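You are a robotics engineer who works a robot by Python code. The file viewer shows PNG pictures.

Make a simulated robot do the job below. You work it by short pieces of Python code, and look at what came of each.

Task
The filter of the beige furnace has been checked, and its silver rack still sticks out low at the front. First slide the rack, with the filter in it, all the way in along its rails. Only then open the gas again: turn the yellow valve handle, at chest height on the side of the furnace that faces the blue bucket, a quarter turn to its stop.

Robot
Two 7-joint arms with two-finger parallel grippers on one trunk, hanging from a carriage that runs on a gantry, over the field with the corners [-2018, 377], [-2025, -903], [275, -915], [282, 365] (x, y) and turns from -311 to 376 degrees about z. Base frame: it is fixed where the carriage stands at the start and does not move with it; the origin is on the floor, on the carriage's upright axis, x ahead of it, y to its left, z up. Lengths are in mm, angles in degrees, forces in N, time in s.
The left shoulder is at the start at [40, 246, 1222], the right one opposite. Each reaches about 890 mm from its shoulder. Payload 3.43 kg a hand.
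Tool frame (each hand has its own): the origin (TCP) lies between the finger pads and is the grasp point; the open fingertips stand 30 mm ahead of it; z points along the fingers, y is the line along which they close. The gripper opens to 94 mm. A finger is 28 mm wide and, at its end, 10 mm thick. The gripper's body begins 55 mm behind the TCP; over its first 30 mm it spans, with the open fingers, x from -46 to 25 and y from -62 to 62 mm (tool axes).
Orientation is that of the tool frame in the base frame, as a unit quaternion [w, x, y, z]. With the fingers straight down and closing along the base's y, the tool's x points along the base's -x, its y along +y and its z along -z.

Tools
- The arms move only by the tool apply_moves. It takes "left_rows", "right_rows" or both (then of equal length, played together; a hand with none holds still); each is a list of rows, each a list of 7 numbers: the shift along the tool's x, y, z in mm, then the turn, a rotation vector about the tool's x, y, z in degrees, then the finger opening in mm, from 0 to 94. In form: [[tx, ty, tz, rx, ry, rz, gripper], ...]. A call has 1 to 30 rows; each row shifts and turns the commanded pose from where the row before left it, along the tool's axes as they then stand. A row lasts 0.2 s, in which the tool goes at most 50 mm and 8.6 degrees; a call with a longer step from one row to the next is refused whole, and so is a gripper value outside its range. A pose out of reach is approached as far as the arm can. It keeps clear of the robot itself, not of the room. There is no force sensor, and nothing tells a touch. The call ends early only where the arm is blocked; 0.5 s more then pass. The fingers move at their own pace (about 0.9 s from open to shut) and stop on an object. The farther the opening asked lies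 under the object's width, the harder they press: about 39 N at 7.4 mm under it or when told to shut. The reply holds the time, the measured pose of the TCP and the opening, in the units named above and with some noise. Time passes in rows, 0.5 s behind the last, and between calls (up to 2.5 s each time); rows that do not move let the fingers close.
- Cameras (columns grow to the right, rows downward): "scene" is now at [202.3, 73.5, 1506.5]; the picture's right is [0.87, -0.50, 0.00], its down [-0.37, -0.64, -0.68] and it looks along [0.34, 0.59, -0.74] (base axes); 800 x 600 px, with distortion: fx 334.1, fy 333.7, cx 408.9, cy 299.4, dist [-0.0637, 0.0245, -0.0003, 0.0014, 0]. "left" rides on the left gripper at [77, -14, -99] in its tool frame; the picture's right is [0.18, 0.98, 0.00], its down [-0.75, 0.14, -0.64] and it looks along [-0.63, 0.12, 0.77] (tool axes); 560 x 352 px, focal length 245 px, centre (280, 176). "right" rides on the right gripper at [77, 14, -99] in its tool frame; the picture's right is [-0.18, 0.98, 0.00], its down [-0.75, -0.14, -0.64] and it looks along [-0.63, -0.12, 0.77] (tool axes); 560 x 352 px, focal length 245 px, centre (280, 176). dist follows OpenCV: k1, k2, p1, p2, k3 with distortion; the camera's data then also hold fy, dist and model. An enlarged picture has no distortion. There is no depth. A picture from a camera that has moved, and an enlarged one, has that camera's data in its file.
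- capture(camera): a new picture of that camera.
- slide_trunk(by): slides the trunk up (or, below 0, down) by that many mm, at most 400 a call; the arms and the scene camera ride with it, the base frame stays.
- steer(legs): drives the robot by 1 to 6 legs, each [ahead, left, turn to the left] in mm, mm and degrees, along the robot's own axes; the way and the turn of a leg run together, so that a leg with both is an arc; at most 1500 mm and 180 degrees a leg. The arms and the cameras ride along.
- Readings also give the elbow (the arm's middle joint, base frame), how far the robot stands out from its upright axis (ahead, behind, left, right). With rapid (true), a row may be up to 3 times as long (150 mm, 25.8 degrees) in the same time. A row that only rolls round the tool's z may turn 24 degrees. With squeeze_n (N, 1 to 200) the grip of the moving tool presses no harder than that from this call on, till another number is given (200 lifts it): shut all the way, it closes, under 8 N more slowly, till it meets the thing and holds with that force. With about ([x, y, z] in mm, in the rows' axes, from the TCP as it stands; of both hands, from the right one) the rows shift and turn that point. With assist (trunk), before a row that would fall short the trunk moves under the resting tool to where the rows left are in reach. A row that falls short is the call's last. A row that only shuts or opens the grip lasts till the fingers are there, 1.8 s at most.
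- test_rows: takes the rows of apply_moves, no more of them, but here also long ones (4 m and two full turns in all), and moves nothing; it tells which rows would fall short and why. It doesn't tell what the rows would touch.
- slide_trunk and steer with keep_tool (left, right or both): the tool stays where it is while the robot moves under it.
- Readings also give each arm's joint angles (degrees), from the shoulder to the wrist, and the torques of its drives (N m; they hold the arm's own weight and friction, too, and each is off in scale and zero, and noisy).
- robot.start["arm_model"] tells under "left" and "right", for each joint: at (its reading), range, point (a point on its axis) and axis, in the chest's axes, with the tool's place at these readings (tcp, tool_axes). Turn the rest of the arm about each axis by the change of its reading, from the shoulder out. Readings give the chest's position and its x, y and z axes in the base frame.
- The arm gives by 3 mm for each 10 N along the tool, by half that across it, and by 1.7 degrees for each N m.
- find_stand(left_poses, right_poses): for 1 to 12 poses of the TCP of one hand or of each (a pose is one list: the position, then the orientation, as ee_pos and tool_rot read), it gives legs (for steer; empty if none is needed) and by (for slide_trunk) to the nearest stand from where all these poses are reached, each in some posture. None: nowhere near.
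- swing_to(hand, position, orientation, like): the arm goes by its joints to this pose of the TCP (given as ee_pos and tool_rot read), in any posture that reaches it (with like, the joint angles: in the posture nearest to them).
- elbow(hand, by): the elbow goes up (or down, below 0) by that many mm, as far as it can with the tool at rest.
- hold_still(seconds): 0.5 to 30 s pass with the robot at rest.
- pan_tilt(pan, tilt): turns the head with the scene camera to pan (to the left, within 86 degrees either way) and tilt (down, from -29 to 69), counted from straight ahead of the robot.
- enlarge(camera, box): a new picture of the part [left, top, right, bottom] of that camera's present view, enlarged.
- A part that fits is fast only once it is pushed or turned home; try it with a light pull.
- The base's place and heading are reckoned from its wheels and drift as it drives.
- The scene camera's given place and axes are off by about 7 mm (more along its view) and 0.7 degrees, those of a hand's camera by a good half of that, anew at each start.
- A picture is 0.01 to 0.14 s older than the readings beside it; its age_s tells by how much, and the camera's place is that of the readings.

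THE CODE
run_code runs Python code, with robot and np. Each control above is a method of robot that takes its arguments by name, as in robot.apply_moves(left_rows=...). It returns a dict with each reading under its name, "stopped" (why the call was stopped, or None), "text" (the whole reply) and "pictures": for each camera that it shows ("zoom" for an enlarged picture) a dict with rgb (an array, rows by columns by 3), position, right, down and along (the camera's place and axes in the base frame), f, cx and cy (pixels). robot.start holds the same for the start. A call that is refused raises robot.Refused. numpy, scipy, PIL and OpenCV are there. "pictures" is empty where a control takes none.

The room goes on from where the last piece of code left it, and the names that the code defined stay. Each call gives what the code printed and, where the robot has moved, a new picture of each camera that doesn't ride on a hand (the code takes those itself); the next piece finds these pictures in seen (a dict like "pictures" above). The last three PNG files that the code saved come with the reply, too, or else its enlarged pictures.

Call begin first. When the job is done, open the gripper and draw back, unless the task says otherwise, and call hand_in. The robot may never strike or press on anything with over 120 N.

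Request:
begin()

```text
The code runs in /workdir/runs/start0.
time: 0.0
left_ee_pos: [327.5, 505.3, 1411.6]
left_tool_rot: [0.0, 0.0, 1.0, 0.0]
left_width: 94.2
left_joint angles: [154.3, -6.0, 121.1, 76.9, -81.3, 115.1, 44.1]
left_joint torques: [15.06, -6.26, -6.03, -7.14, 0.03, 0.09, 0.2]
left_elbow: [199.9, 236.6, 1522.9]
right_ee_pos: [390.1, 43.4, 1403.2]
right_tool_rot: [0.0, 0.001, 1.0, -0.001]
right_width: 93.9
right_joint angles: [163.3, -5.7, -144.3, 69.5, 55.5, 96.4, -88.9]
right_joint torques: [12.02, 6.87, -0.07, -8.37, -0.12, -0.1, -0.1]
right_elbow: [162.8, -194.9, 1535.4]
trunk travel left (down, up): [-375.0, 406.0]
robot x, y, heading: [4.9, 0.9, -0.0]
stands out: [441.0, 94.0, 567.0, 309.0]
chest position: [-0.3, -0.7, 1221.5]
chest axes: [[1.0, 0.0, 0.0], [0.0, 1.0, 0.0], [0.0, 0.0, 1.0]]
head pan, tilt: [60.0, 47.5]
at 0 s; pictures: scene
```

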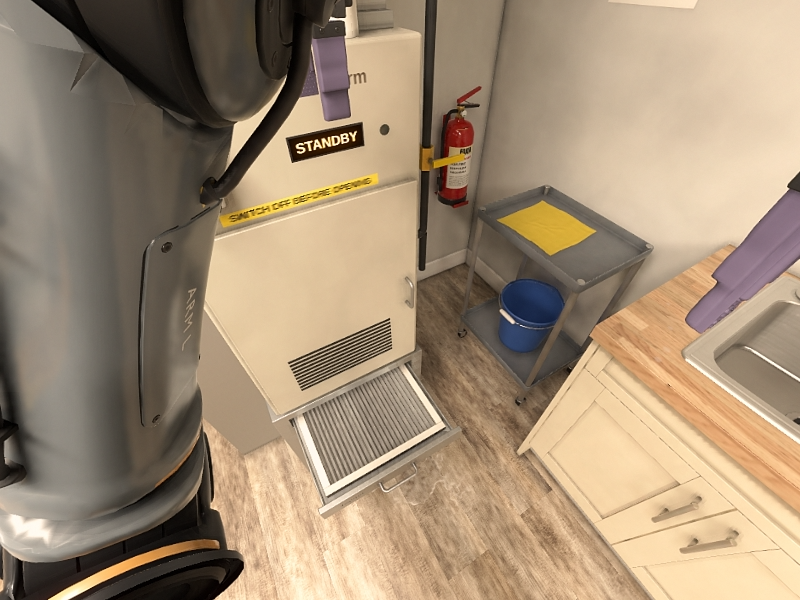

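```python
import json
def show(d,depth=0):
    for k,v in d.items():
        if k=='rgb': print(' '*depth,k,v.shape); continue
        if isinstance(v,dict): print(' '*depth,k); show(v,depth+2)
        else: print(' '*depth,k,v)
show(robot.start)
r=robot.enlarge(camera='scene',box=[270,340,480,530])
show(r)
r=robot.enlarge(camera='scene',box=[380,100,520,220])
```

```text
stopped None
 text time: 0.0
left_ee_pos: [327.5, 505.3, 1411.6]
left_tool_rot: [0.0, 0.0, 1.0, 0.0]
left_width: 94.2
left_joint angles: [154.3, -6.0, 121.1, 76.9, -81.3, 115.1, 44.1]
left_joint torques: [15.06, -6.26, -6.03, -7.14, 0.03, 0.09, 0.2]
left_elbow: [199.9, 236.6, 1522.9]
right_ee_pos: [390.1, 43.4, 1403.2]
right_tool_rot: [0.0, 0.001, 1.0, -0.001]
right_width: 93.9
right_joint angles: [163.3, -5.7, -144.3, 69.5, 55.5, 96.4, -88.9]
right_joint torques: [12.02, 6.87, -0.07, -8.37, -0.12, -0.1, -0.1]
right_elbow: [162.8, -194.9, 1535.4]
trunk travel left (down, up): [-375.0, 406.0]
robot x, y, heading: [4.9, 0.9, -0.0]
stands out: [441.0, 94.0, 567.0, 309.0]
chest position: [-0.3, -0.7, 1221.5]
chest axes: [[1.0, 0.0, 0.0], [0.0, 1.0, 0.0], [0.0, 0.0, 1.0]]
head pan, tilt: [60.0, 47.5]
 time 0.0
 left_ee_pos [327.5, 505.3, 1411.6]
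 left_tool_rot [0.0, 0.0, 1.0, 0.0]
 left_width 94.2
 left_joint angles [154.3, -6.0, 121.1, 76.9, -81.3, 115.1, 44.1]
 left_joint torques [15.06, -6.26, -6.03, -7.14, 0.03, 0.09, 0.2]
 left_elbow [199.9, 236.6, 1522.9]
 right_ee_pos [390.1, 43.4, 1403.2]
 right_tool_rot [0.0, 0.001, 1.0, -0.001]
 right_width 93.9
 right_joint angles [163.3, -5.7, -144.3, 69.5, 55.5, 96.4, -88.9]
 right_joint torques [12.02, 6.87, -0.07, -8.37, -0.12, -0.1, -0.1]
 right_elbow [162.8, -194.9, 1535.4]
 trunk travel left (down, up) [-375.0, 406.0]
 robot x, y, heading [4.9, 0.9, -0.0]
 stands out [441.0, 94.0, 567.0, 309.0]
 chest position [-0.3, -0.7, 1221.5]
 chest axes [[1.0, 0.0, 0.0], [0.0, 1.0, 0.0], [0.0, 0.0, 1.0]]
 head pan, tilt [60.0, 47.5]
 pictures
   scene
     position [ 202.3   73.5 1506.5]
     right [ 0.8661 -0.4999  0.    ]
     down [-0.3683 -0.6382 -0.6761]
     along [ 0.338   0.5855 -0.7368]
     f 334.1
     cx 408.9
     cy 299.4
     fy 333.7
     dist [-0.0637  0.0245 -0.0003  0.0014  0.    ]
     model radial
     age_s 0.031
     rgb (600, 800, 3)
   right
     position [ 313.3   56.9 1501.7]
     right [ 1.829e-01  9.832e-01 -2.000e-04]
     down [ 0.7542 -0.1402  0.6416]
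     along [ 0.6307 -0.1175 -0.7671]
     f 244.8
     cx 280.0
     cy 176.0
     age_s 0.056
     rgb (352, 560, 3)
   left
     position [ 249.1  489.8 1510.3]
     right [-1.854e-01  9.826e-01  2.000e-04]
     down [0.7537 0.1421 0.6416]
     along [ 0.6305  0.1192 -0.767 ]
     f 244.8
     cx 280.0
     cy 176.0
     age_s 0.033
     rgb (352, 560, 3)
 arm_model
   left
     at [154.32, -6.04, 121.12, 76.87, -81.3, 115.12, 44.09]
     range [[-66.0, 170.0], [-23.0, 147.0], [-147.0, 147.0], [2.0, 144.0], [-84.0, 84.0], [-115.0, 115.0], [-172.0, 172.0]]
     point [[40.0, 173.2, 0.0], [40.0, 246.2, 0.0], [83.8, 235.5, 91.1], [201.8, 237.2, 299.2], [378.2, 455.8, 345.8], [327.4, 505.0, 379.0], [327.4, 505.1, 324.0]]
     axis [[0.0, -1.0, 0.0], [-0.9012, 0.0, 0.4333], [-0.4309, 0.1052, -0.8962], [-0.748, 0.514, 0.42], [-0.3049, 0.2959, -0.9052], [-0.6959, -0.7182, -0.0003], [0.0, -0.0005, 1.0]]
     slides [False, False, False, False, False, False, False]
     tcp [327.4, 505.1, 189.0]
     tool_axes [[-1.0, 0.0, 0.0], [0.0, 1.0, 0.0005], [0.0, 0.0005, -1.0]]
   right
     at [163.3, -5.66, -144.28, 69.54, 55.53, 96.38, -88.88]
     range [[-66.0, 170.0], [-23.0, 147.0], [-147.0, 147.0], [2.0, 144.0], [-84.0, 84.0], [-115.0, 115.0], [-172.0, 172.0]]
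     point [[40.0, -173.2, 0.0], [40.0, -246.2, 0.0], [69.1, -236.2, 96.9], [160.7, -194.6, 313.9], [390.9, -34.3, 362.8], [389.3, 43.4, 371.5], [389.4, 43.4, 316.5]]
     axis [[0.0, -1.0, 0.0], [0.9578, 0.0, -0.2874], [0.286, 0.0986, 0.9532], [-0.5822, 0.8079, 0.0911], [0.0018, -0.1107, 0.9938], [-0.9998, -0.0198, -0.0004], [0.0004, -0.0004, -1.0]]
     slides [False, False, False, False, False, False, False]
     tcp [389.4, 43.3, 181.5]
     tool_axes [[-1.0, -0.0004, -0.0004], [-0.0004, 1.0, -0.0004], [0.0004, -0.0004, -1.0]]
 stopped None
 text 3.03 times; it has an f, cx and cy of its own
 3.03 times; it has an f, cx and cy of its own 
 pictures
   zoom
     position [ 202.3   73.5 1506.5]
     right [ 0.8661 -0.4999  0.    ]
     down [-0.3683 -0.6382 -0.6761]
     along [ 0.338   0.5855 -0.7368]
     f 1013.3
     cx 508.1
     cy -123.6
     age_s 0.031
     rgb (602, 800, 3)
at 0 s; pictures: 002_zoom.png, 003_zoom.png
```

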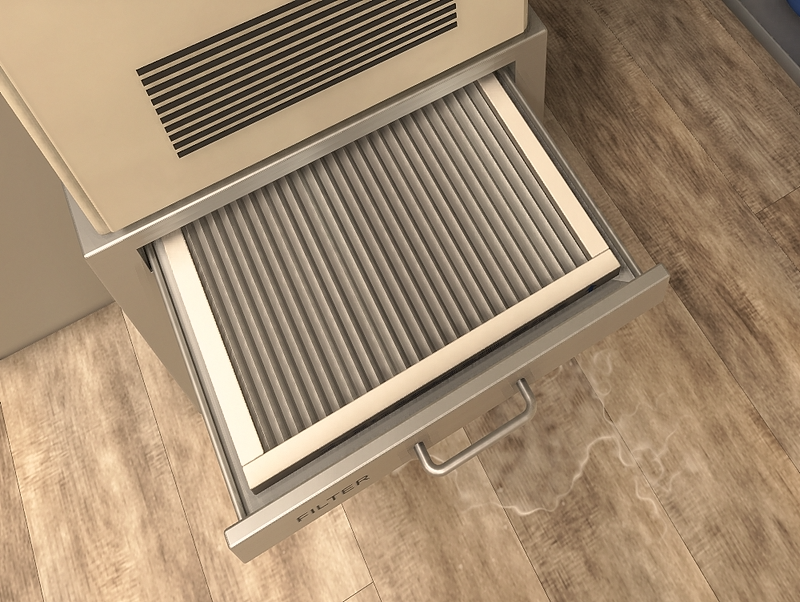

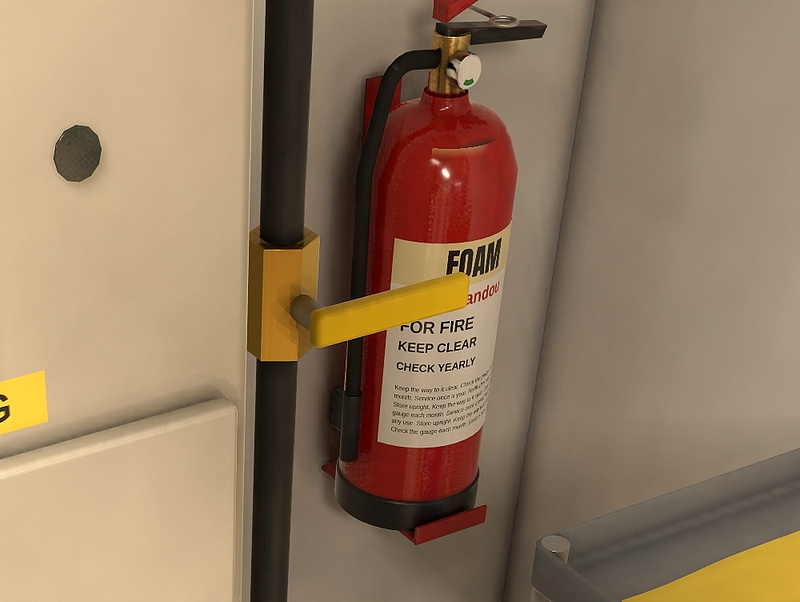

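```python
import cv2
from PIL import Image
from scipy.spatial.transform import Rotation as Rot
np.set_printoptions(precision=1,suppress=True)
def ray(p,u,v):
    f=p['f']; fy=p.get('fy',f)
    if p.get('dist') is not None:
        K=np.array([[f,0,p['cx']],[0,fy,p['cy']],[0,0,1.]])
        x,y=cv2.undistortPointsIter(np.array([[[u,v]]],float),K,np.array(p['dist'],float),None,None,(3,50,1e-9))[0,0]
    else:
        x=(u-p['cx'])/f; y=(v-p['cy'])/fy
    d=x*np.array(p['right'])+y*np.array(p['down'])+np.array(p['along'])
    return np.array(p['position'],float),d/np.linalg.norm(d)
def onz(p,u,v,z):
    o,d=ray(p,u,v); return o+d*(z-o[2])/d[2]
def onplane(p,u,v,P,n):
    o,d=ray(p,u,v); n=np.array(n,float); return o+d*((np.array(P)-o)@n)/(d@n)
def tri(*obs):
    A=np.zeros((3,3));b=np.zeros(3);R=[]
    for p,u,v in obs:
        o,d=ray(p,u,v);M=np.eye(3)-np.outer(d,d);A+=M;b+=M@o;R.append((o,M))
    X=np.linalg.solve(A,b)
    return X,[round(float(np.linalg.norm(M@(X-o))),1) for o,M in R]
def proj(p,X):
    d=np.array(X,float)-np.array(p['position'])
    x=d@np.array(p['right']);y=d@np.array(p['down']);z=d@np.array(p['along'])
    x/=z;y/=z
    if p.get('dist') is not None:
        k1,k2,p1,p2,k3=p['dist'];r2=x*x+y*y;s=1+k1*r2+k2*r2*r2+k3*r2**3
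        x,y=x*s+2*p1*x*y+p2*(r2+2*x*x),y*s+p1*(r2+2*y*y)+2*p2*x*y
    return np.array([p['f']*x+p['cx'],p.get('fy',p['f'])*y+p['cy']])
def save(p,name,scale=1):
    im=Image.fromarray(p['rgb'])
    if scale!=1: im=im.resize((int(im.width*scale),int(im.height*scale)),Image.LANCZOS)
    im.save(name)
def cap(c):
    return robot.capture(camera=c)['pictures'][c]
def zoom(c,box):
    return robot.enlarge(camera=c,box=list(box))['pictures']['zoom']
S0=robot.start['pictures']['scene']
Zr0=zoom('scene',[270,340,480,530]); Zv0=zoom('scene',[380,100,520,220])
for n,(u,v) in dict(corner=(467,262),cab=(519,453),cartwheel=(518,405),cw2=(461,338),duct=(243,455),wallbase=(420,280)).items():
    print(n,onz(S0,u,v,0))
L0=robot.start['pictures']['left'];R0=robot.start['pictures']['right']
Image.fromarray(np.vstack([L0['rgb'],R0['rgb']])).save('hands.png')
r=robot.pan_tilt(pan=0,tilt=50); save(cap('scene'),'a.png')
r=robot.pan_tilt(pan=-70,tilt=45); save(cap('scene'),'b.png')
r=robot.pan_tilt(pan=60,tilt=15)
```

```text
corner [1411. 1373.    0.]
cab [853.6 243.5   0. ]
cartwheel [1001.8  415.     0. ]
cw2 [998.1 874.5   0. ]
duct [-197.   833.2    0. ]
wallbase [1040.7 1382.4    0. ]
at 6 s; pictures: scene, hands.png, a.png, b.png
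```

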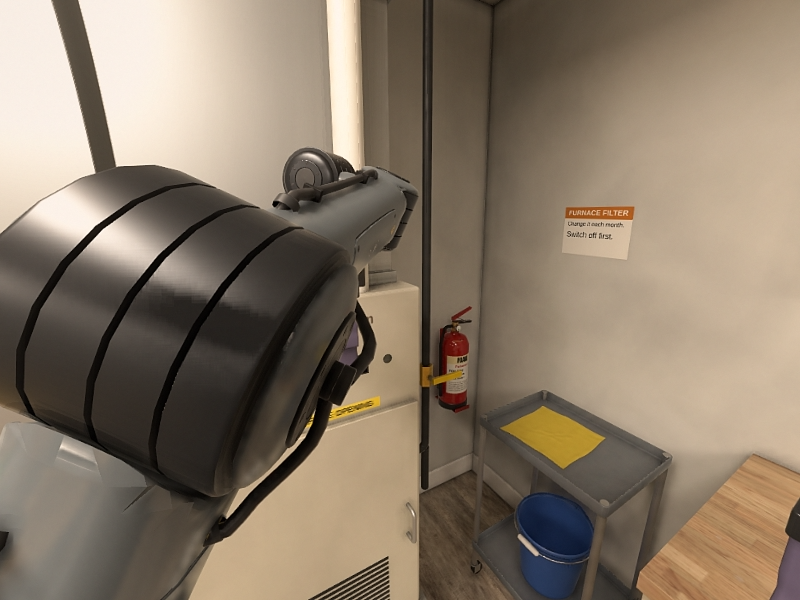

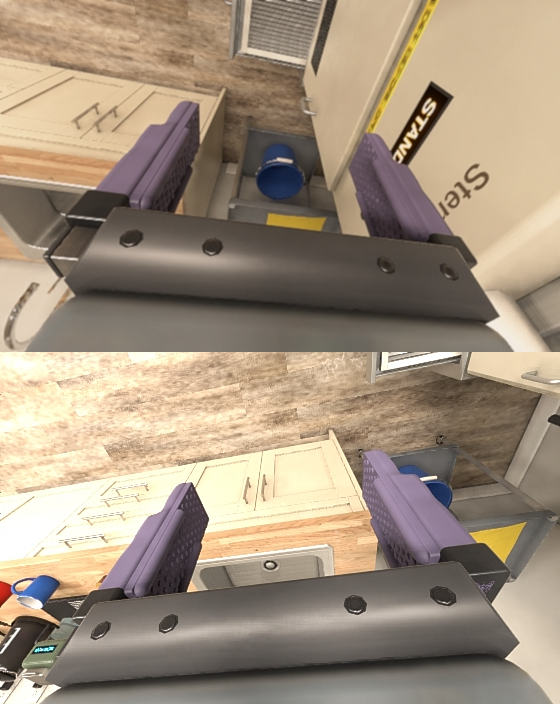

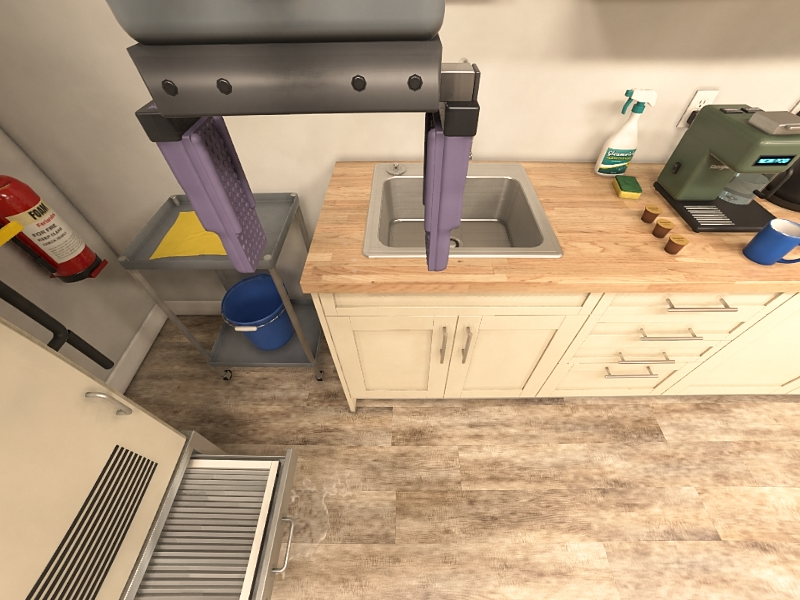

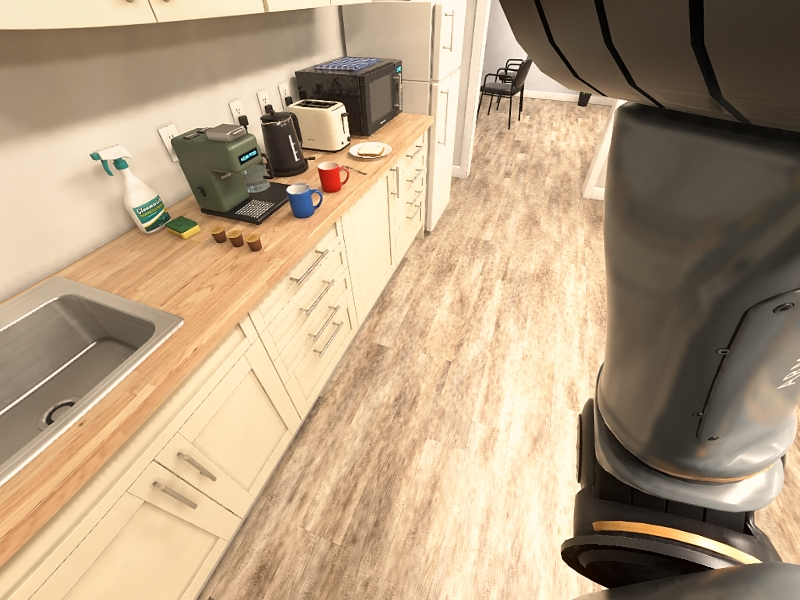

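```python
S1=seen['scene']
print({k:v for k,v in S1.items() if k!='rgb'})
r=robot.pan_tilt(pan=40,tilt=55); S2=cap('scene'); save(S2,'a.png')
print({k:v for k,v in S2.items() if k!='rgb'})
L1=cap('left'); R1=cap('right')
Zl=zoom('left',[210,0,340,130]); save(Zl,'b.png')
Zrr=zoom('right',[360,0,560,130]); save(Zrr,'c.png')
print(tri((S0,410,292),(L0,309,104)))
```

```text
{'position': array([ 210.7,   87.7, 1560.6]), 'right': array([ 0.9, -0.5,  0. ]), 'down': array([-0.1, -0.2, -1. ]), 'along': array([ 0.5,  0.8, -0.3]), 'f': 334.1, 'cx': 408.9, 'cy': 299.4, 'fy': 333.7, 'dist': array([-0.1,  0. , -0. ,  0. ,  0. ]), 'model': 'radial', 'age_s': 0.034}
{'position': array([ 218.9,   49.4, 1495.9]), 'right': array([ 0.6, -0.8,  0. ]), 'down': array([-0.6, -0.5, -0.6]), 'along': array([ 0.4,  0.4, -0.8]), 'f': 334.1, 'cx': 408.9, 'cy': 299.4, 'fy': 333.7, 'dist': array([-0.1,  0. , -0. ,  0. ,  0. ]), 'model': 'radial', 'age_s': 0.042}
(array([522.7, 625.7, 839.5]), [1.9, 1.9])
at 7 s; pictures: scene, a.png, b.png, c.png
```

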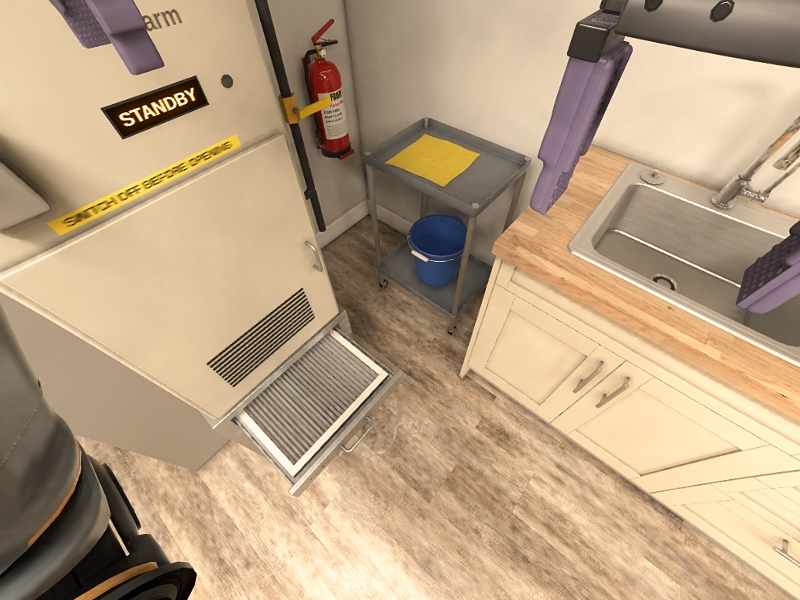

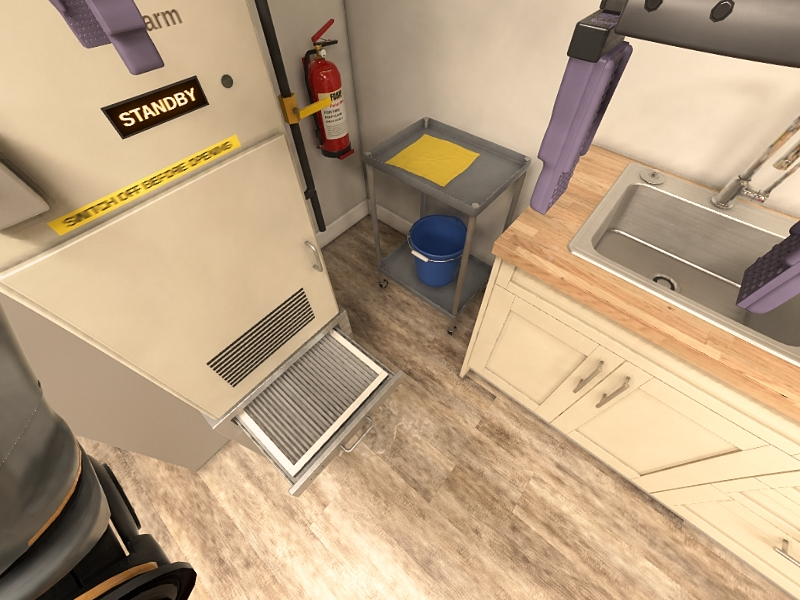

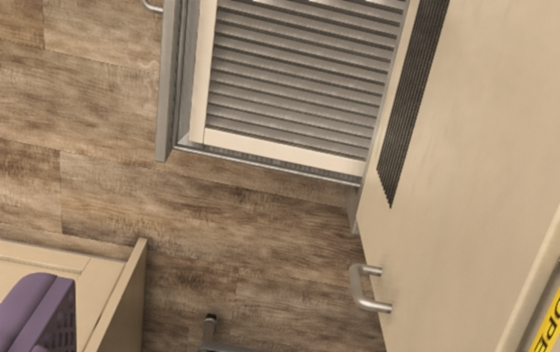

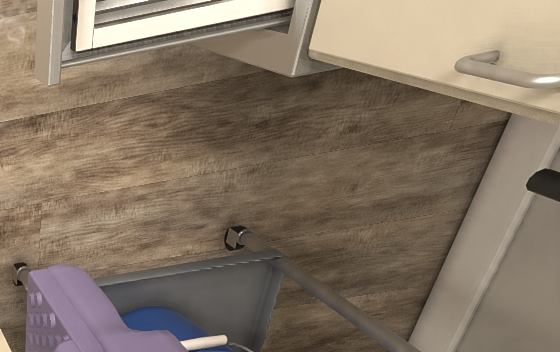

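```python
np.set_printoptions(precision=3,suppress=True)
# rack front right top corner (outer)
print('rack FR', tri((Zr0,668,274),(Zl,156,161),(Zrr,48,84)))
print('rack FR inner', tri((Zr0,660,264),(Zl,167,162),(Zrr,59,83)))
X,_=tri((Zr0,668,274),(Zl,156,161),(Zrr,48,84))
z=X[2]
for n,(u,v) in dict(FL=(229,546),FLin=(224,531),FR=(668,274),FRin=(660,264)).items(): print(n,onz(Zr0,u,v,z))
print('base top corner R',tri((Zr0,546,29),(Zrr,294,76)))
print('filter corner',tri((Zr0,620,267),(Zl,189,141),(Zrr,76,50)))
print('door bottom R',tri((Zr0,526,30),(Zrr,309,53)))
for n,(u,v) in dict(topR=(420,32),topL=(345,37)).items():
    print(n,onplane(S0,u,v,[0,660,0],[0,1,0]))
for y in (680,720,760,800):
    print(y,onplane(Zv0,318,330,[0,y,0],[0,1,0]),onplane(Zv0,468,290,[0,y,0],[0,1,0]))
print(tri((S0,431,162),(S1,431,380),(S2,298,113)))
```

```text
rack FR (array([540.467, 343.168, 484.624]), [8.2, 5.2, 7.9])
rack FR inner (array([541.841, 358.151, 478.426]), [9.2, 4.0, 8.4])
FL [ 78.031 333.776 484.624]
FLin [ 77.998 346.37  484.624]
FR [538.977 334.756 484.624]
FRin [537.945 347.025 484.624]
base top corner R (array([561.396, 613.146, 563.137]), [9.4, 9.4])
filter corner (array([512.681, 384.459, 453.865]), [10.6, 5.5, 9.6])
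door bottom R (array([534.3  , 611.729, 583.092]), [9.4, 9.4])
topR [ 561.394  660.    1411.574]
topL [ 429.     660.    1415.192]
680 [ 617.097  680.    1160.179] [ 703.448  680.    1159.6  ]
720 [ 644.454  720.    1137.338] [ 736.5    720.    1136.721]
760 [ 671.811  760.    1114.497] [ 769.552  760.    1113.842]
800 [ 699.168  800.    1091.657] [ 802.604  800.    1090.963]
(array([ 638.04 ,  719.422, 1144.523]), [2.3, 2.8, 2.0])
at 7 s; pictures: none, as the robot has not moved
```

```python
np.set_printoptions(precision=1,suppress=True)
AM=robot.start['arm_model']
def fk(hand,q,full=False):
    m=AM[hand];T=np.eye(4);pts=[]
    for i in range(7):
        a=np.array(m['axis'][i]);a=a/np.linalg.norm(a);p=np.array(m['point'][i])
        pts.append((T@np.r_[p,1])[:3])
        R=Rot.from_rotvec(a*np.radians(q[i]-m['at'][i])).as_matrix()
        Ti=np.eye(4);Ti[:3,:3]=R;Ti[:3,3]=p-R@p;T=T@Ti
    tcp=(T@np.r_[m['tcp'],1])[:3];Rt=T[:3,:3]@np.array(m['tool_axes']).T
    return (tcp,Rt,np.array(pts)) if full else (tcp,Rt)
for h in ('left','right'):
    t,R,p=fk(h,[0,0,0,0,0,0,0],True);print(h,t,'\n',R,'\n',p)
last=None
def upd(r,pr=True):
    global last
    last=r
    if pr: print(r['text'])
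    return r
r=upd(robot.steer(legs=[[0,-350,0]]))
r=robot.pan_tilt(pan=86,tilt=35)
```

```text
left [  39.9  246.2 -890. ] 
 [[-1. -0.  0.]
 [-0.  1.  0.]
 [-0.  0. -1.]] 
 [[  40.   173.2    0. ]
 [  40.   246.2    0. ]
 [  40.   246.2 -101.6]
 [  71.3  246.2 -338.8]
 [  40.   246.2 -621.8]
 [  40.   246.2 -700. ]
 [  39.9  246.3 -755. ]]
right [  39.8 -246.2 -890. ] 
 [[-1. -0. -0.]
 [-0.  1.  0.]
 [ 0.  0. -1.]] 
 [[  40.  -173.2    0. ]
 [  40.  -246.2    0. ]
 [  40.  -246.2 -101.7]
 [  71.3 -246.3 -338.8]
 [  40.  -246.2 -621.8]
 [  39.9 -246.3 -700. ]
 [  39.9 -246.2 -755. ]]
time: 10.1
left_ee_pos: [328.4, 154.5, 1411.8]
left_tool_rot: [0.0, 0.002, 1.0, 0.0]
left_width: 94.2
left_joint angles: [154.3, -6.0, 121.1, 76.9, -81.3, 115.1, 44.1]
left_joint torques: [15.42, -6.38, -6.0, -6.99, -0.02, 0.1, 0.17]
left_elbow: [202.7, -112.7, 1517.6]
right_ee_pos: [389.5, -307.9, 1403.2]
right_tool_rot: [0.0, 0.003, 1.0, 0.0]
right_width: 93.9
right_joint angles: [163.3, -5.7, -144.3, 69.5, 55.5, 96.4, -88.9]
right_joint torques: [11.44, 6.75, 0.05, -7.77, -0.14, -0.07, -0.09]
right_elbow: [158.6, -544.7, 1536.8]
trunk travel left (down, up): [-375.0, 406.0]
robot x, y, heading: [-3.0, -347.7, -0.1]
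stands out: [441.0, 94.0, 567.0, 309.0]
chest position: [-0.6, -349.7, 1221.6]
chest axes: [[1.0, -0.0048, 0.0], [0.0048, 1.0, -0.0002], [0.0, 0.0002, 1.0]]
head pan, tilt: [39.9, 55.0]
at 12 s; pictures: scene
```

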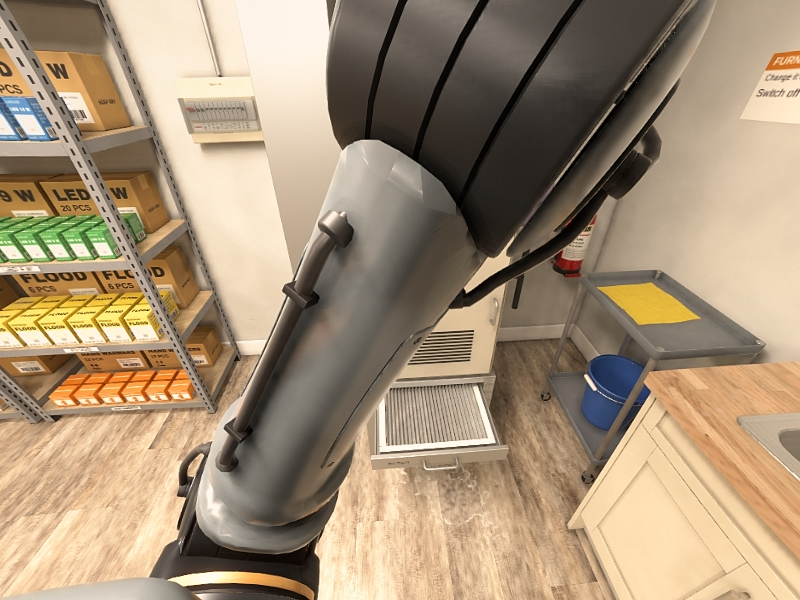

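```python
S3=seen['scene']
print(onz(S3,213,412,0),onz(S3,570,528,0))
r=upd(robot.steer(legs=[[0,0,90]]))
r=robot.pan_tilt(pan=-15,tilt=40)
```

```text
[-820.8  928.     0. ] [864.2 239.8   0. ]
time: 15.7
left_ee_pos: [-509.4, -28.9, 1411.5]
left_tool_rot: [0.0, 0.711, -0.703, 0.0]
left_width: 94.2
left_joint angles: [154.3, -6.0, 121.1, 76.9, -81.3, 115.1, 44.1]
left_joint torques: [14.81, -6.44, -5.93, -6.81, 0.12, 0.07, 0.22]
left_elbow: [-236.3, -150.3, 1521.7]
right_ee_pos: [-47.7, 39.2, 1403.3]
right_tool_rot: [0.0, 0.711, -0.703, 0.001]
right_width: 93.9
right_joint angles: [163.3, -5.7, -144.3, 69.5, 55.5, 96.4, -88.9]
right_joint torques: [11.77, 6.35, 0.38, -8.18, -0.09, -0.16, -0.1]
right_elbow: [192.8, -187.7, 1538.3]
trunk travel left (down, up): [-375.0, 406.0]
robot x, y, heading: [0.3, -350.7, 90.7]
stands out: [441.0, 94.0, 567.0, 309.0]
chest position: [-0.7, -349.9, 1221.6]
chest axes: [[-0.012, 0.9999, -0.0001], [-0.9999, -0.012, 0.0001], [0.0001, 0.0001, 1.0]]
head pan, tilt: [85.9, 34.9]
at 18 s; pictures: scene
```

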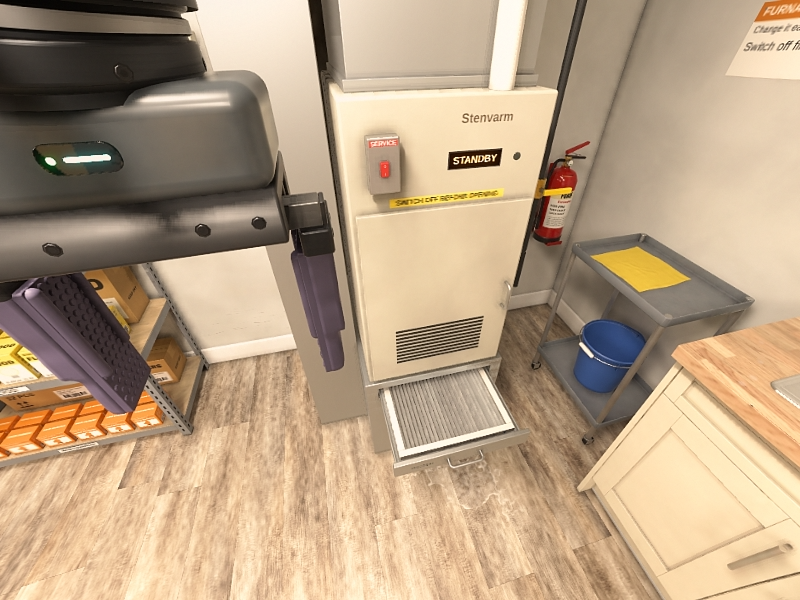

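```python
S4=seen['scene']
Zr4=zoom('scene',[360,345,545,484]); Zv4=zoom('scene',[505,150,605,225]); Zf4=zoom('scene',[320,70,600,280])
print({k:v for k,v in S4.items() if k!='rgb'})
```

```text
{'position': array([  20. , -101.2, 1518.1]), 'right': array([ 1. , -0.2,  0. ]), 'down': array([-0.2, -0.6, -0.8]), 'along': array([ 0.2,  0.7, -0.6]), 'f': 334.1, 'cx': 408.9, 'cy': 299.4, 'fy': 333.7, 'dist': array([-0.1,  0. , -0. ,  0. ,  0. ]), 'model': 'radial', 'age_s': 0.051}
at 18 s; pictures: 025_zoom.png, 026_zoom.png, 027_zoom.png
```

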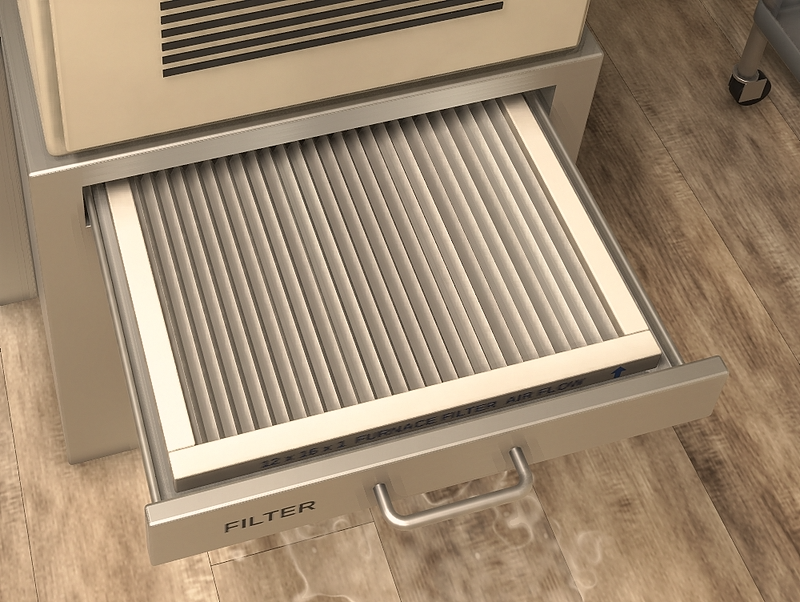

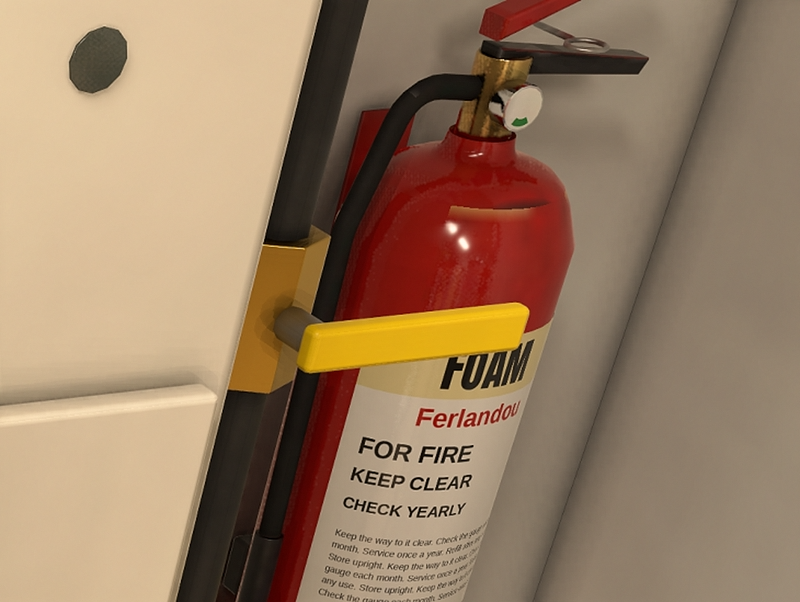

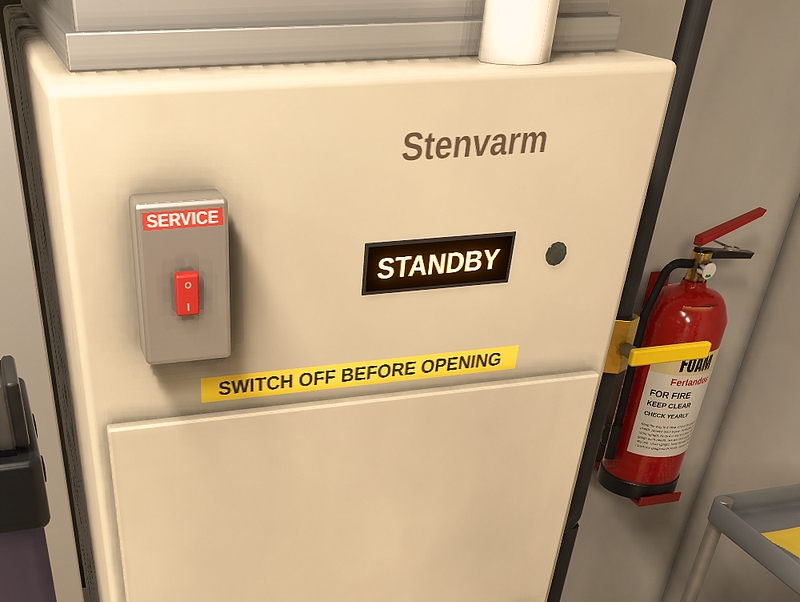

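```python
P=dict(
FR=((Zr0,668,274),(Zr4,727,370)),
FL=((Zr0,229,546),(Zr4,147,521)),
FLbot=((Zr0,245,562),(Zr4,153,565)),
hL=((Zr0,419,446),(Zr4,380,487)),
hR=((Zr0,521,382),(Zr4,516,451)),
baseTL=((Zr0,84,256),(Zr4,29,174)),
baseTR=((Zr0,546,29),(Zr4,603,52)),
slotTL=((Zr0,137,248),(Zr4,82,186)),
slotTR=((Zr0,515,61),(Zr4,556,85)),
vTip=((Zv0,467,291),(Zv4,524,327)),
vRoot=((Zv0,315,329),(Zv4,305,350)),
dot=((Zv0,78,153),(Zv4,98,60)),
)
for k,o in P.items(): print(k,*tri(*o))
print(onz(Zr4,69,463,0))
from scipy.optimize import least_squares
def ik(hand,pos,R,q0,w=0.02):
    rg=np.array(AM[hand]['range'])
    def f(q):
        t,Rt=fk(hand,q)
        return np.r_[t-pos,np.degrees(Rot.from_matrix(Rt.T@R).as_rotvec())*5,w*(q-q0)]
    s=least_squares(f,np.clip(q0,rg[:,0]+2,rg[:,1]-2),bounds=(rg[:,0]+1,rg[:,1]-1))
    return s.x,np.linalg.norm(s.fun[:6])
def quat(R):
    x,y,z,w=Rot.from_matrix(R).as_quat();return [float(w),float(x),float(y),float(z)]
def mat(q):
    return Rot.from_quat([q[1],q[2],q[3],q[0]]).as_matrix()
def frame(z,x):
    z=np.array(z,float);z/=np.linalg.norm(z);x=np.array(x,float);x=x-z*(x@z);x/=np.linalg.norm(x)
    return np.c_[x,np.cross(z,x),z]
```

```text
FR [533.3 328.7 504.7] [1.3, 1.3]
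FL [ 81.1 327.8 506.5] [0.6, 0.6]
FLbot [ 82.  325.2 440.4] [1.8, 1.8]
hL [253.6 322.3 476.2] [1.2, 1.2]
hR [361.9 323.1 474.4] [1.2, 1.2]
baseTL [ 42.8 621.4 527.2] [1.9, 1.9]
baseTR [569.9 620.6 529.8] [1.3, 1.3]
slotTL [ 86.1 620.7 495.5] [1.7, 1.7]
slotTR [527.5 618.3 498.7] [1.4, 1.4]
vTip [ 755.8  743.6 1122.6] [0.4, 0.4]
vRoot [ 670.   759.8 1115.4] [0.3, 0.3]
dot [ 485.5  653.6 1270. ] [0.7, 0.7]
[ 43.2 622.2   0. ]
at 18 s; pictures: none, as the robot has not moved
```

```python
def chest(x,y,hd,z):
    return np.array([x,y,z],float),Rot.from_euler('z',hd,degrees=True).as_matrix()
def ikw(hand,C,pos,R,q0):
    c,Rc=C
    return ik(hand,Rc.T@(np.array(pos)-c),Rc.T@R,np.array(q0,float))
C=chest(20,-200,90,860)
for pit in (10,25):
  for sx in (1,-1):
    R=frame([0,np.cos(np.radians(pit)),-np.sin(np.radians(pit))],[sx,0,0])
    q=[-20,15,0,90,0,0,0]
    print(pit,sx)
    for y in (150,275,400,570):
        q,e=ikw('right',C,[307,y,474],R,q)
        t,_,p=fk('right',q,True)
        print(y,q,round(e,1),C[0]+C[1]@p[3])
```

```text
10 1
150 [-46.6  21.8  -7.5 125.4  18.9   0.4 -76.5] 0.0 [ 388.5 -368.2  620.2]
275 [-24.1  20.3  -8.7 114.   13.6 -10.1 -74.7] 0.0 [ 379.3 -262.3  555.8]
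400 [ -2.6  17.2 -10.5  95.9   8.5 -12.9 -73.5] 0.0 [ 361.  -144.   533.6]
570 [ 29.   10.5 -12.9  55.4   3.5  -3.7 -74. ] 0.0 [321.4  28.6 582.3]
10 -1
150 [-45.6  -4.8  11.9 125.5 -12.4   0.8  93. ] 0.0 [ 244.5 -380.   601.4]
275 [-23.8  -2.6  10.  114.1 -10.5  -9.9  91.7] 0.0 [ 256.3 -268.8  537.8]
400 [ -2.9  -0.9   8.4  95.9  -8.4 -12.9  90. ] 0.0 [ 265.5 -146.4  520. ]
570 [28.5  1.4  6.4 55.3 -5.9 -4.  87.5] 0.0 [278.2  28.6 577.1]
25 1
150 [-46.4  24.1  -5.  132.8  14.4 -22.1 -74.6] 0.0 [ 402.3 -363.1  623.4]
275 [-22.   22.6  -6.8 119.9   6.7 -32.5 -70.7] 0.0 [ 393.3 -248.9  557.2]
400 [  0.1  18.8  -8.9 100.6   0.4 -34.3 -69.4] 0.0 [ 371.1 -128.7  537.8]
570 [ 31.   11.8 -12.   60.1  -3.1 -24.4 -72.2] 0.0 [329.1  37.8 590.4]
25 -1
150 [-44.9  -2.5  11.4 132.8 -12.5 -22.1  96.4] 0.0 [ 257.9 -377.2  598.3]
275 [-21.6  -0.3   9.  119.8 -10.7 -32.8  95. ] 0.0 [ 269.4 -256.1  533.6]
400 [ -0.4   1.2   6.7 100.5  -8.  -35.   92.9] 0.0 [ 276.7 -131.3  521.1]
570 [ 30.3   2.5   4.2  60.   -4.9 -25.4  90.1] 0.0 [283.2  37.4 583.4]
at 18 s; pictures: none, as the robot has not moved
```

```python
pit=15
Rr=frame([0,np.cos(np.radians(pit)),-np.sin(np.radians(pit))],[1,0,0])
C=chest(0,-350,90.7,1221.6)
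q,e=ikw('right',C,[290,30,860],Rr,[-40,20,-7,125,15,-10,-76]);print(q,e)
r=upd(robot.swing_to(hand='right',position=[290,30,860],orientation=quat(Rr),like=[float(v) for v in q]))
```

```text
[-43.3  22.   -4.1 130.3  14.9 -13.1 -75.5] 0.0010444886908673116
time: 25.9
left_ee_pos: [-508.7, -26.1, 1410.7]
left_tool_rot: [0.0, 0.711, -0.703, 0.001]
left_width: 94.2
left_joint angles: [154.4, -6.0, 121.2, 76.9, -81.4, 115.0, 44.1]
left_joint torques: [15.08, -6.64, -6.06, -7.0, -0.05, 0.09, 0.18]
left_elbow: [-238.9, -151.7, 1520.8]
right_ee_pos: [291.0, 30.4, 859.4]
right_tool_rot: [-0.61, 0.793, -0.001, 0.0]
right_width: 93.9
right_joint angles: [-43.4, 22.5, -4.2, 130.1, 15.4, -12.9, -75.1]
right_joint torques: [-1.6, 3.11, 1.4, 8.06, 0.39, 0.91, -0.13]
right_elbow: [374.3, -499.8, 973.4]
trunk travel left (down, up): [-375.0, 406.0]
robot x, y, heading: [0.3, -350.7, 90.6]
stands out: [441.0, 230.0, 567.0, 444.0]
chest position: [-0.5, -349.8, 1221.8]
chest axes: [[-0.0111, 0.9999, 0.0], [-0.9999, -0.0111, 0.0], [0.0, 0.0, 1.0]]
head pan, tilt: [-14.9, 39.9]
at 26 s; pictures: scene
```

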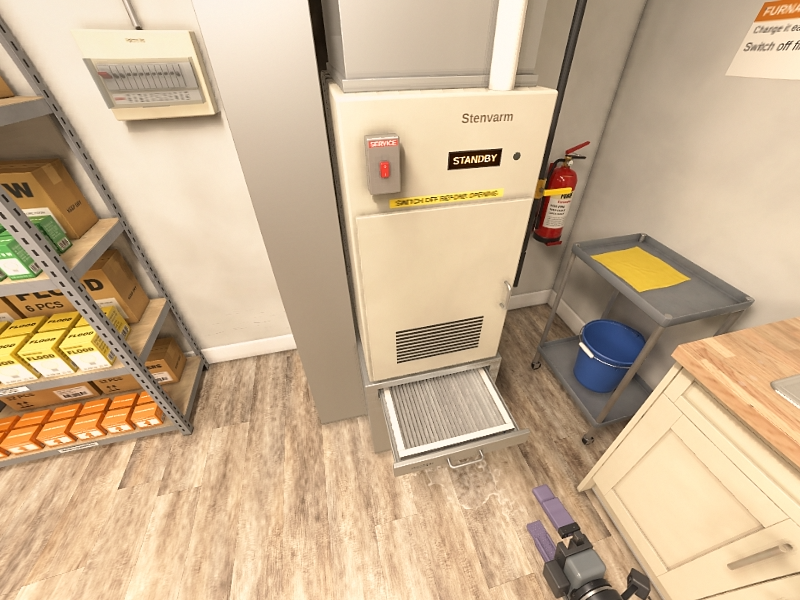

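```python
r=upd(robot.slide_trunk(by=-350),False)
r=upd(robot.steer(legs=[[150,-10,0]]))
r=robot.pan_tilt(pan=-28,tilt=48)
H1=cap('right');save(H1,'a.png',1.5)
```

```text
time: 32.6
left_ee_pos: [-502.0, 121.2, 1061.3]
left_tool_rot: [0.0, 0.711, -0.703, 0.0]
left_width: 94.2
left_joint angles: [154.3, -5.9, 121.3, 77.1, -82.3, 115.0, 43.2]
left_joint torques: [15.19, -6.16, -5.92, -7.05, 0.01, 0.07, 0.16]
left_elbow: [-231.4, 0.5, 1173.9]
right_ee_pos: [297.7, 180.8, 509.4]
right_tool_rot: [-0.61, 0.793, 0.0, -0.001]
right_width: 93.9
right_joint angles: [-43.3, 22.3, -4.3, 129.7, 15.2, -12.5, -75.2]
right_joint torques: [-2.32, 2.93, 1.29, 8.62, 0.42, 0.88, -0.13]
right_elbow: [383.2, -344.0, 623.6]
trunk travel left (down, up): [-28.0, 753.0]
robot x, y, heading: [6.9, -198.6, 90.6]
stands out: [442.0, 230.0, 567.0, 443.0]
chest position: [8.1, -198.7, 874.8]
chest axes: [[-0.0126, 0.9999, -0.0005], [-0.9999, -0.0126, 0.0], [0.0, 0.0005, 1.0]]
head pan, tilt: [-14.9, 39.9]
at 34 s; pictures: scene, a.png
```

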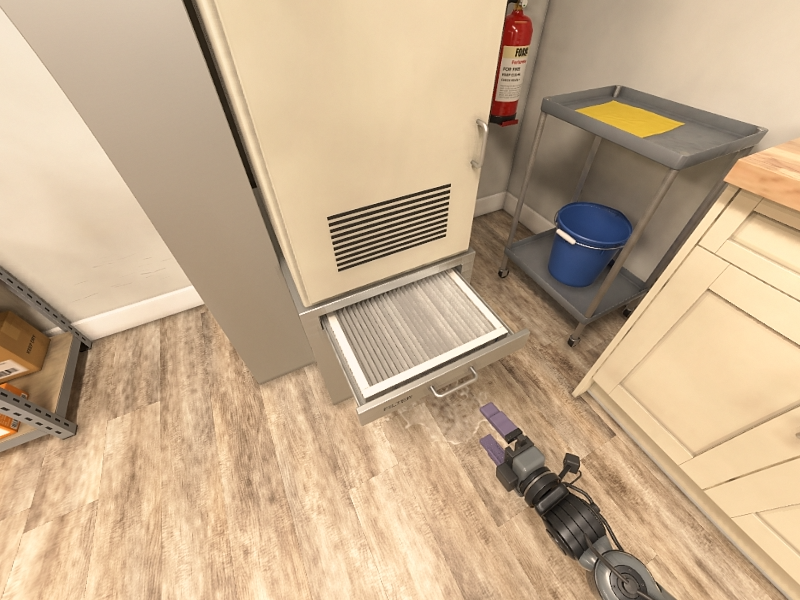

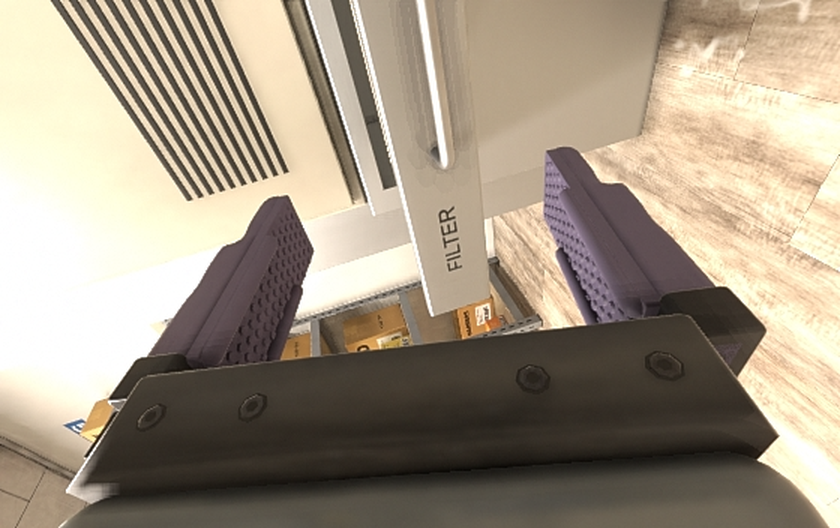

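```python
S5=seen['scene']
Zr5=zoom('scene',[310,250,550,430]); Zh1=zoom('right',[180,0,400,220])
for k,o in P.items():
    X,_=tri(*o); print(k,proj(Zr5,X),proj(Zh1,X))
```

```text
FR [736.2 270.6] [ -61.5 -851. ]
FL [164.8 543.6] [269.7 359.5]
FLbot [178.8 587.9] [334.9 339.2]
hL [411.  455.2] [269.4 192. ]
hR [542.5 391.2] [234.8  -1.3]
baseTL [-31.2 214.1] [213.1 243.1]
baseTR [553.4   3.6] [  21.2 -331.4]
slotTL [ 33.9 220.8] [225.4 214.2]
slotTR [510.8  45.9] [  88.6 -249.5]
vTip [ 836.8 -961.1] [-1173.2  -588.3]
vRoot [ 705.6 -941.6] [-812. -313.]
dot [  614.9 -1483.1] [-844.5   42.4]
at 34 s; pictures: 035_zoom.png, 036_zoom.png
```

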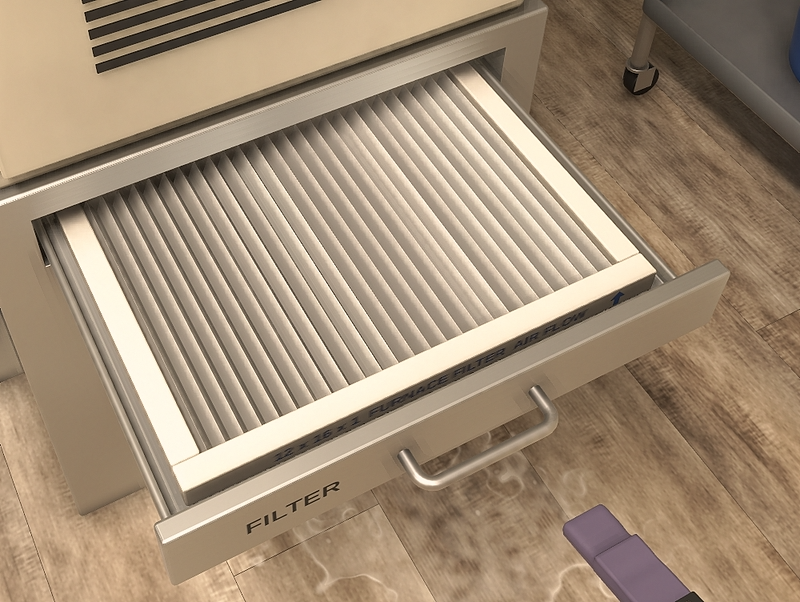

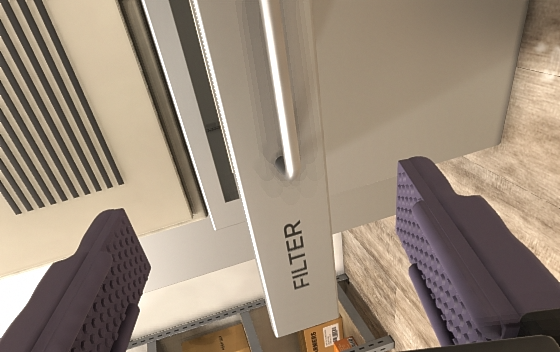

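```python
print('FL',*tri((Zr5,161,543),(Zh1,276,337)))
print('FLbot',*tri((Zr5,174,585),(Zh1,339,318)))
print('hL',*tri((Zr5,404,453),(Zh1,279,163)))
print('bendL',*tri((Zr5,430,484),(Zh1,292,168)))
print('slotTL',*tri((Zr5,32,220),(Zh1,225,202)))
for n,(u,v) in dict(hL=(404,453),hR=(534,390),b1=(445,481),b2=(540,434)).items(): print(n,onz(Zr5,u,v,470))
for n,(u,v) in dict(FL=(161,543),FR=(729,272),FLin=(155,525),FRin=(717,260)).items(): print(n,onz(Zr5,u,v,500))
for (u,v) in ((270,0),(281,90),(290,160)): print(onplane(Zh1,u,v,[0,285,0],[0,1,0]))
# rail direction
for (u,v) in ((42,230),(160,515),(484,63),(672,278)): print(onz(Zr5,u,v,480))
for (u,v) in ((57,213),(172,465),(471,64),(640,254)): print(onz(Zr5,u,v,485))
```

```text
FL [ 84.2 341.7 491.1] [6.5, 6.5]
FLbot [ 84.3 339.9 425.5] [6.0, 6.0]
hL [260.1 336.1 460.3] [5.5, 5.5]
bendL [265.6 309.3 458.2] [6.1, 6.1]
slotTL [ 91.4 635.3 487.1] [7.1, 7.1]
hL [252.1 328.6 470. ]
hR [359.1 328.5 470. ]
b1 [266.4 298.2 470. ]
b2 [343.1 297.8 470. ]
FL [ 79.5 332.1 500. ]
FR [531.1 332.3 500. ]
FLin [ 80.4 344.6 500. ]
FRin [530.6 345.1 500. ]
[360.7 285.  466.5]
[324.  285.  467.5]
[287.8 285.  468.3]
[ 90.1 622.4 480. ]
[ 86.9 358.8 480. ]
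[506.5 626.4 480. ]
[503.4 356.8 480. ]
[105.6 629.4 485. ]
[106.3 385.3 485. ]
[492.  626.3 485. ]
[492.8 383.8 485. ]
at 34 s; pictures: none, as the robot has not moved
```

```python
def pose(r=None,h='right'):
    r=r or last
    return np.array(r[h+'_ee_pos']),mat(r[h+'_tool_rot'])
def rows_path(p0,R0,poses,g):
    rows=[]
    for p,R in poses:
        rows.append([float(v) for v in np.r_[R0.T@(p-p0),np.degrees(Rot.from_matrix(R0.T@R).as_rotvec()),g]]);p0,R0=p,R
    return rows
def line(p1,R1=None,g=94,step=25,astep=6,h='right',pr=True,**kw):
    p0,R0=pose(h=h);p1=np.array(p1,float)
    if R1 is None:R1=R0
    rv=Rot.from_matrix(R0.T@R1).as_rotvec()
    n=int(max(1,np.ceil(np.linalg.norm(p1-p0)/step),np.ceil(np.degrees(np.linalg.norm(rv))/astep)))
    ps=[(p0+(p1-p0)*i/n,R0@Rot.from_rotvec(rv*i/n).as_matrix()) for i in range(1,n+1)]
    rows=rows_path(p0,R0,ps,g)
    for i in range(0,len(rows),30):
        r=upd(robot.apply_moves(**{h+'_rows':rows[i:i+30]},**kw),False)
        if r['stopped']:break
    if pr: brief(r,h)
    return r
def brief(r,h='right'):
    print(r['time'],'stop:',r['stopped'],'pos',r[h+'_ee_pos'],'rot',r[h+'_tool_rot'],'w',r[h+'_width'],'\n   q',r[h+'_joint angles'],'tq',r[h+'_joint torques'])
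r=line([306,245,478],Rr,g=60,step=15)
H2=cap('right');save(H2,'a.png',1.5)
Zh2=zoom('right',[180,0,400,260])
Zr6=zoom('scene',[400,340,540,460])
```

```text
35.2 stop: None pos [307.1, 244.8, 478.3] rot [-0.61, 0.792, 0.0, 0.0] w 59.9 
   q [-30.6, 22.2, -5.6, 118.2, 12.2, -13.3, -72.5] tq [1.52, 3.42, 2.19, 8.06, 0.45, 0.77, -0.07]
at 35 s; pictures: scene, a.png
```

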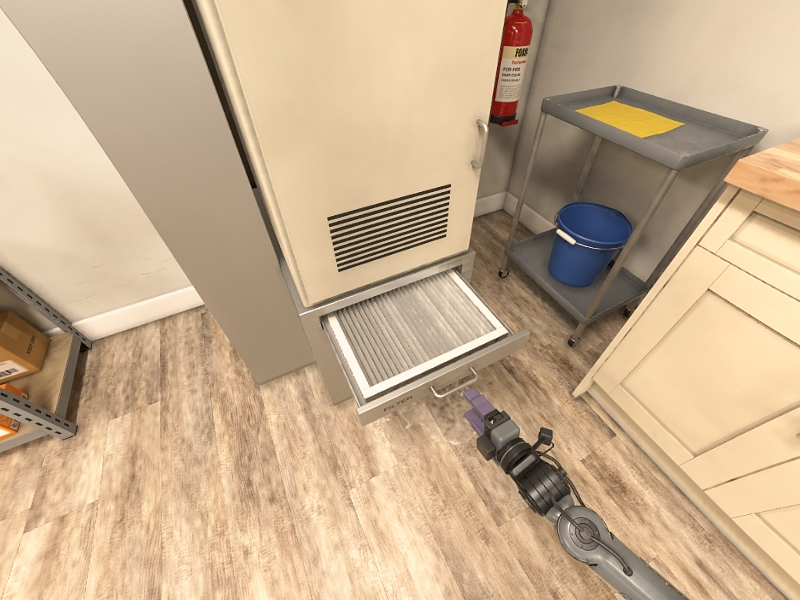

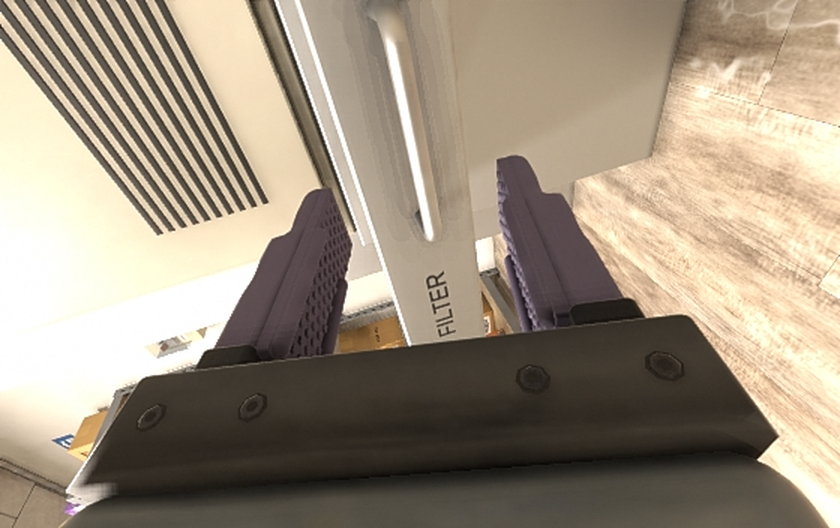

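```python
print('bendL',*tri((H1,447/1.5,163/1.5),(H2,432/1.5,235/1.5)))
print('hL',*tri((H1,436/1.5,155/1.5),(H2,421/1.5,216/1.5)))
print('FILTER R top',*tri((H1,440/1.5,210/1.5),(H2,427/1.5,275/1.5)))
for y in (295,300,305):
  print(y,[onplane(H2,u/1.5,v/1.5,[0,y,0],[0,1,0]) for (u,v) in ((391,25),(411,120),(431,225))])
p,R=pose()
for s in (-30,30): print(proj(H2,p+R@[14,s,30])*1.5,proj(H2,p+R@[-14,s,30])*1.5, proj(Zr6,p+R@[0,s*1.3,30]))
save(Zr6,'a.png')
```

```text
bendL [266.9 311.2 461.4] [0.3, 0.3]
hL [259.5 345.2 460.2] [0.3, 0.3]
FILTER R top [214.2 340.6 465.7] [0.3, 0.3]
295 [array([369. , 295. , 463.6]), array([336. , 295. , 463.3]), array([284.6, 295. , 463.9])]
300 [array([368.5, 300. , 462.8]), array([334.4, 300. , 462.5]), array([281.3, 300. , 463.1])]
305 [array([368. , 305. , 461.9]), array([332.8, 305. , 461.6]), array([277.9, 305. , 462.2])]
[338.8 192.8] [359.5 248.5] [372.4 220.2]
[492.5 166. ] [496.6 227.3] [376. 333.]
at 35 s; pictures: a.png
```

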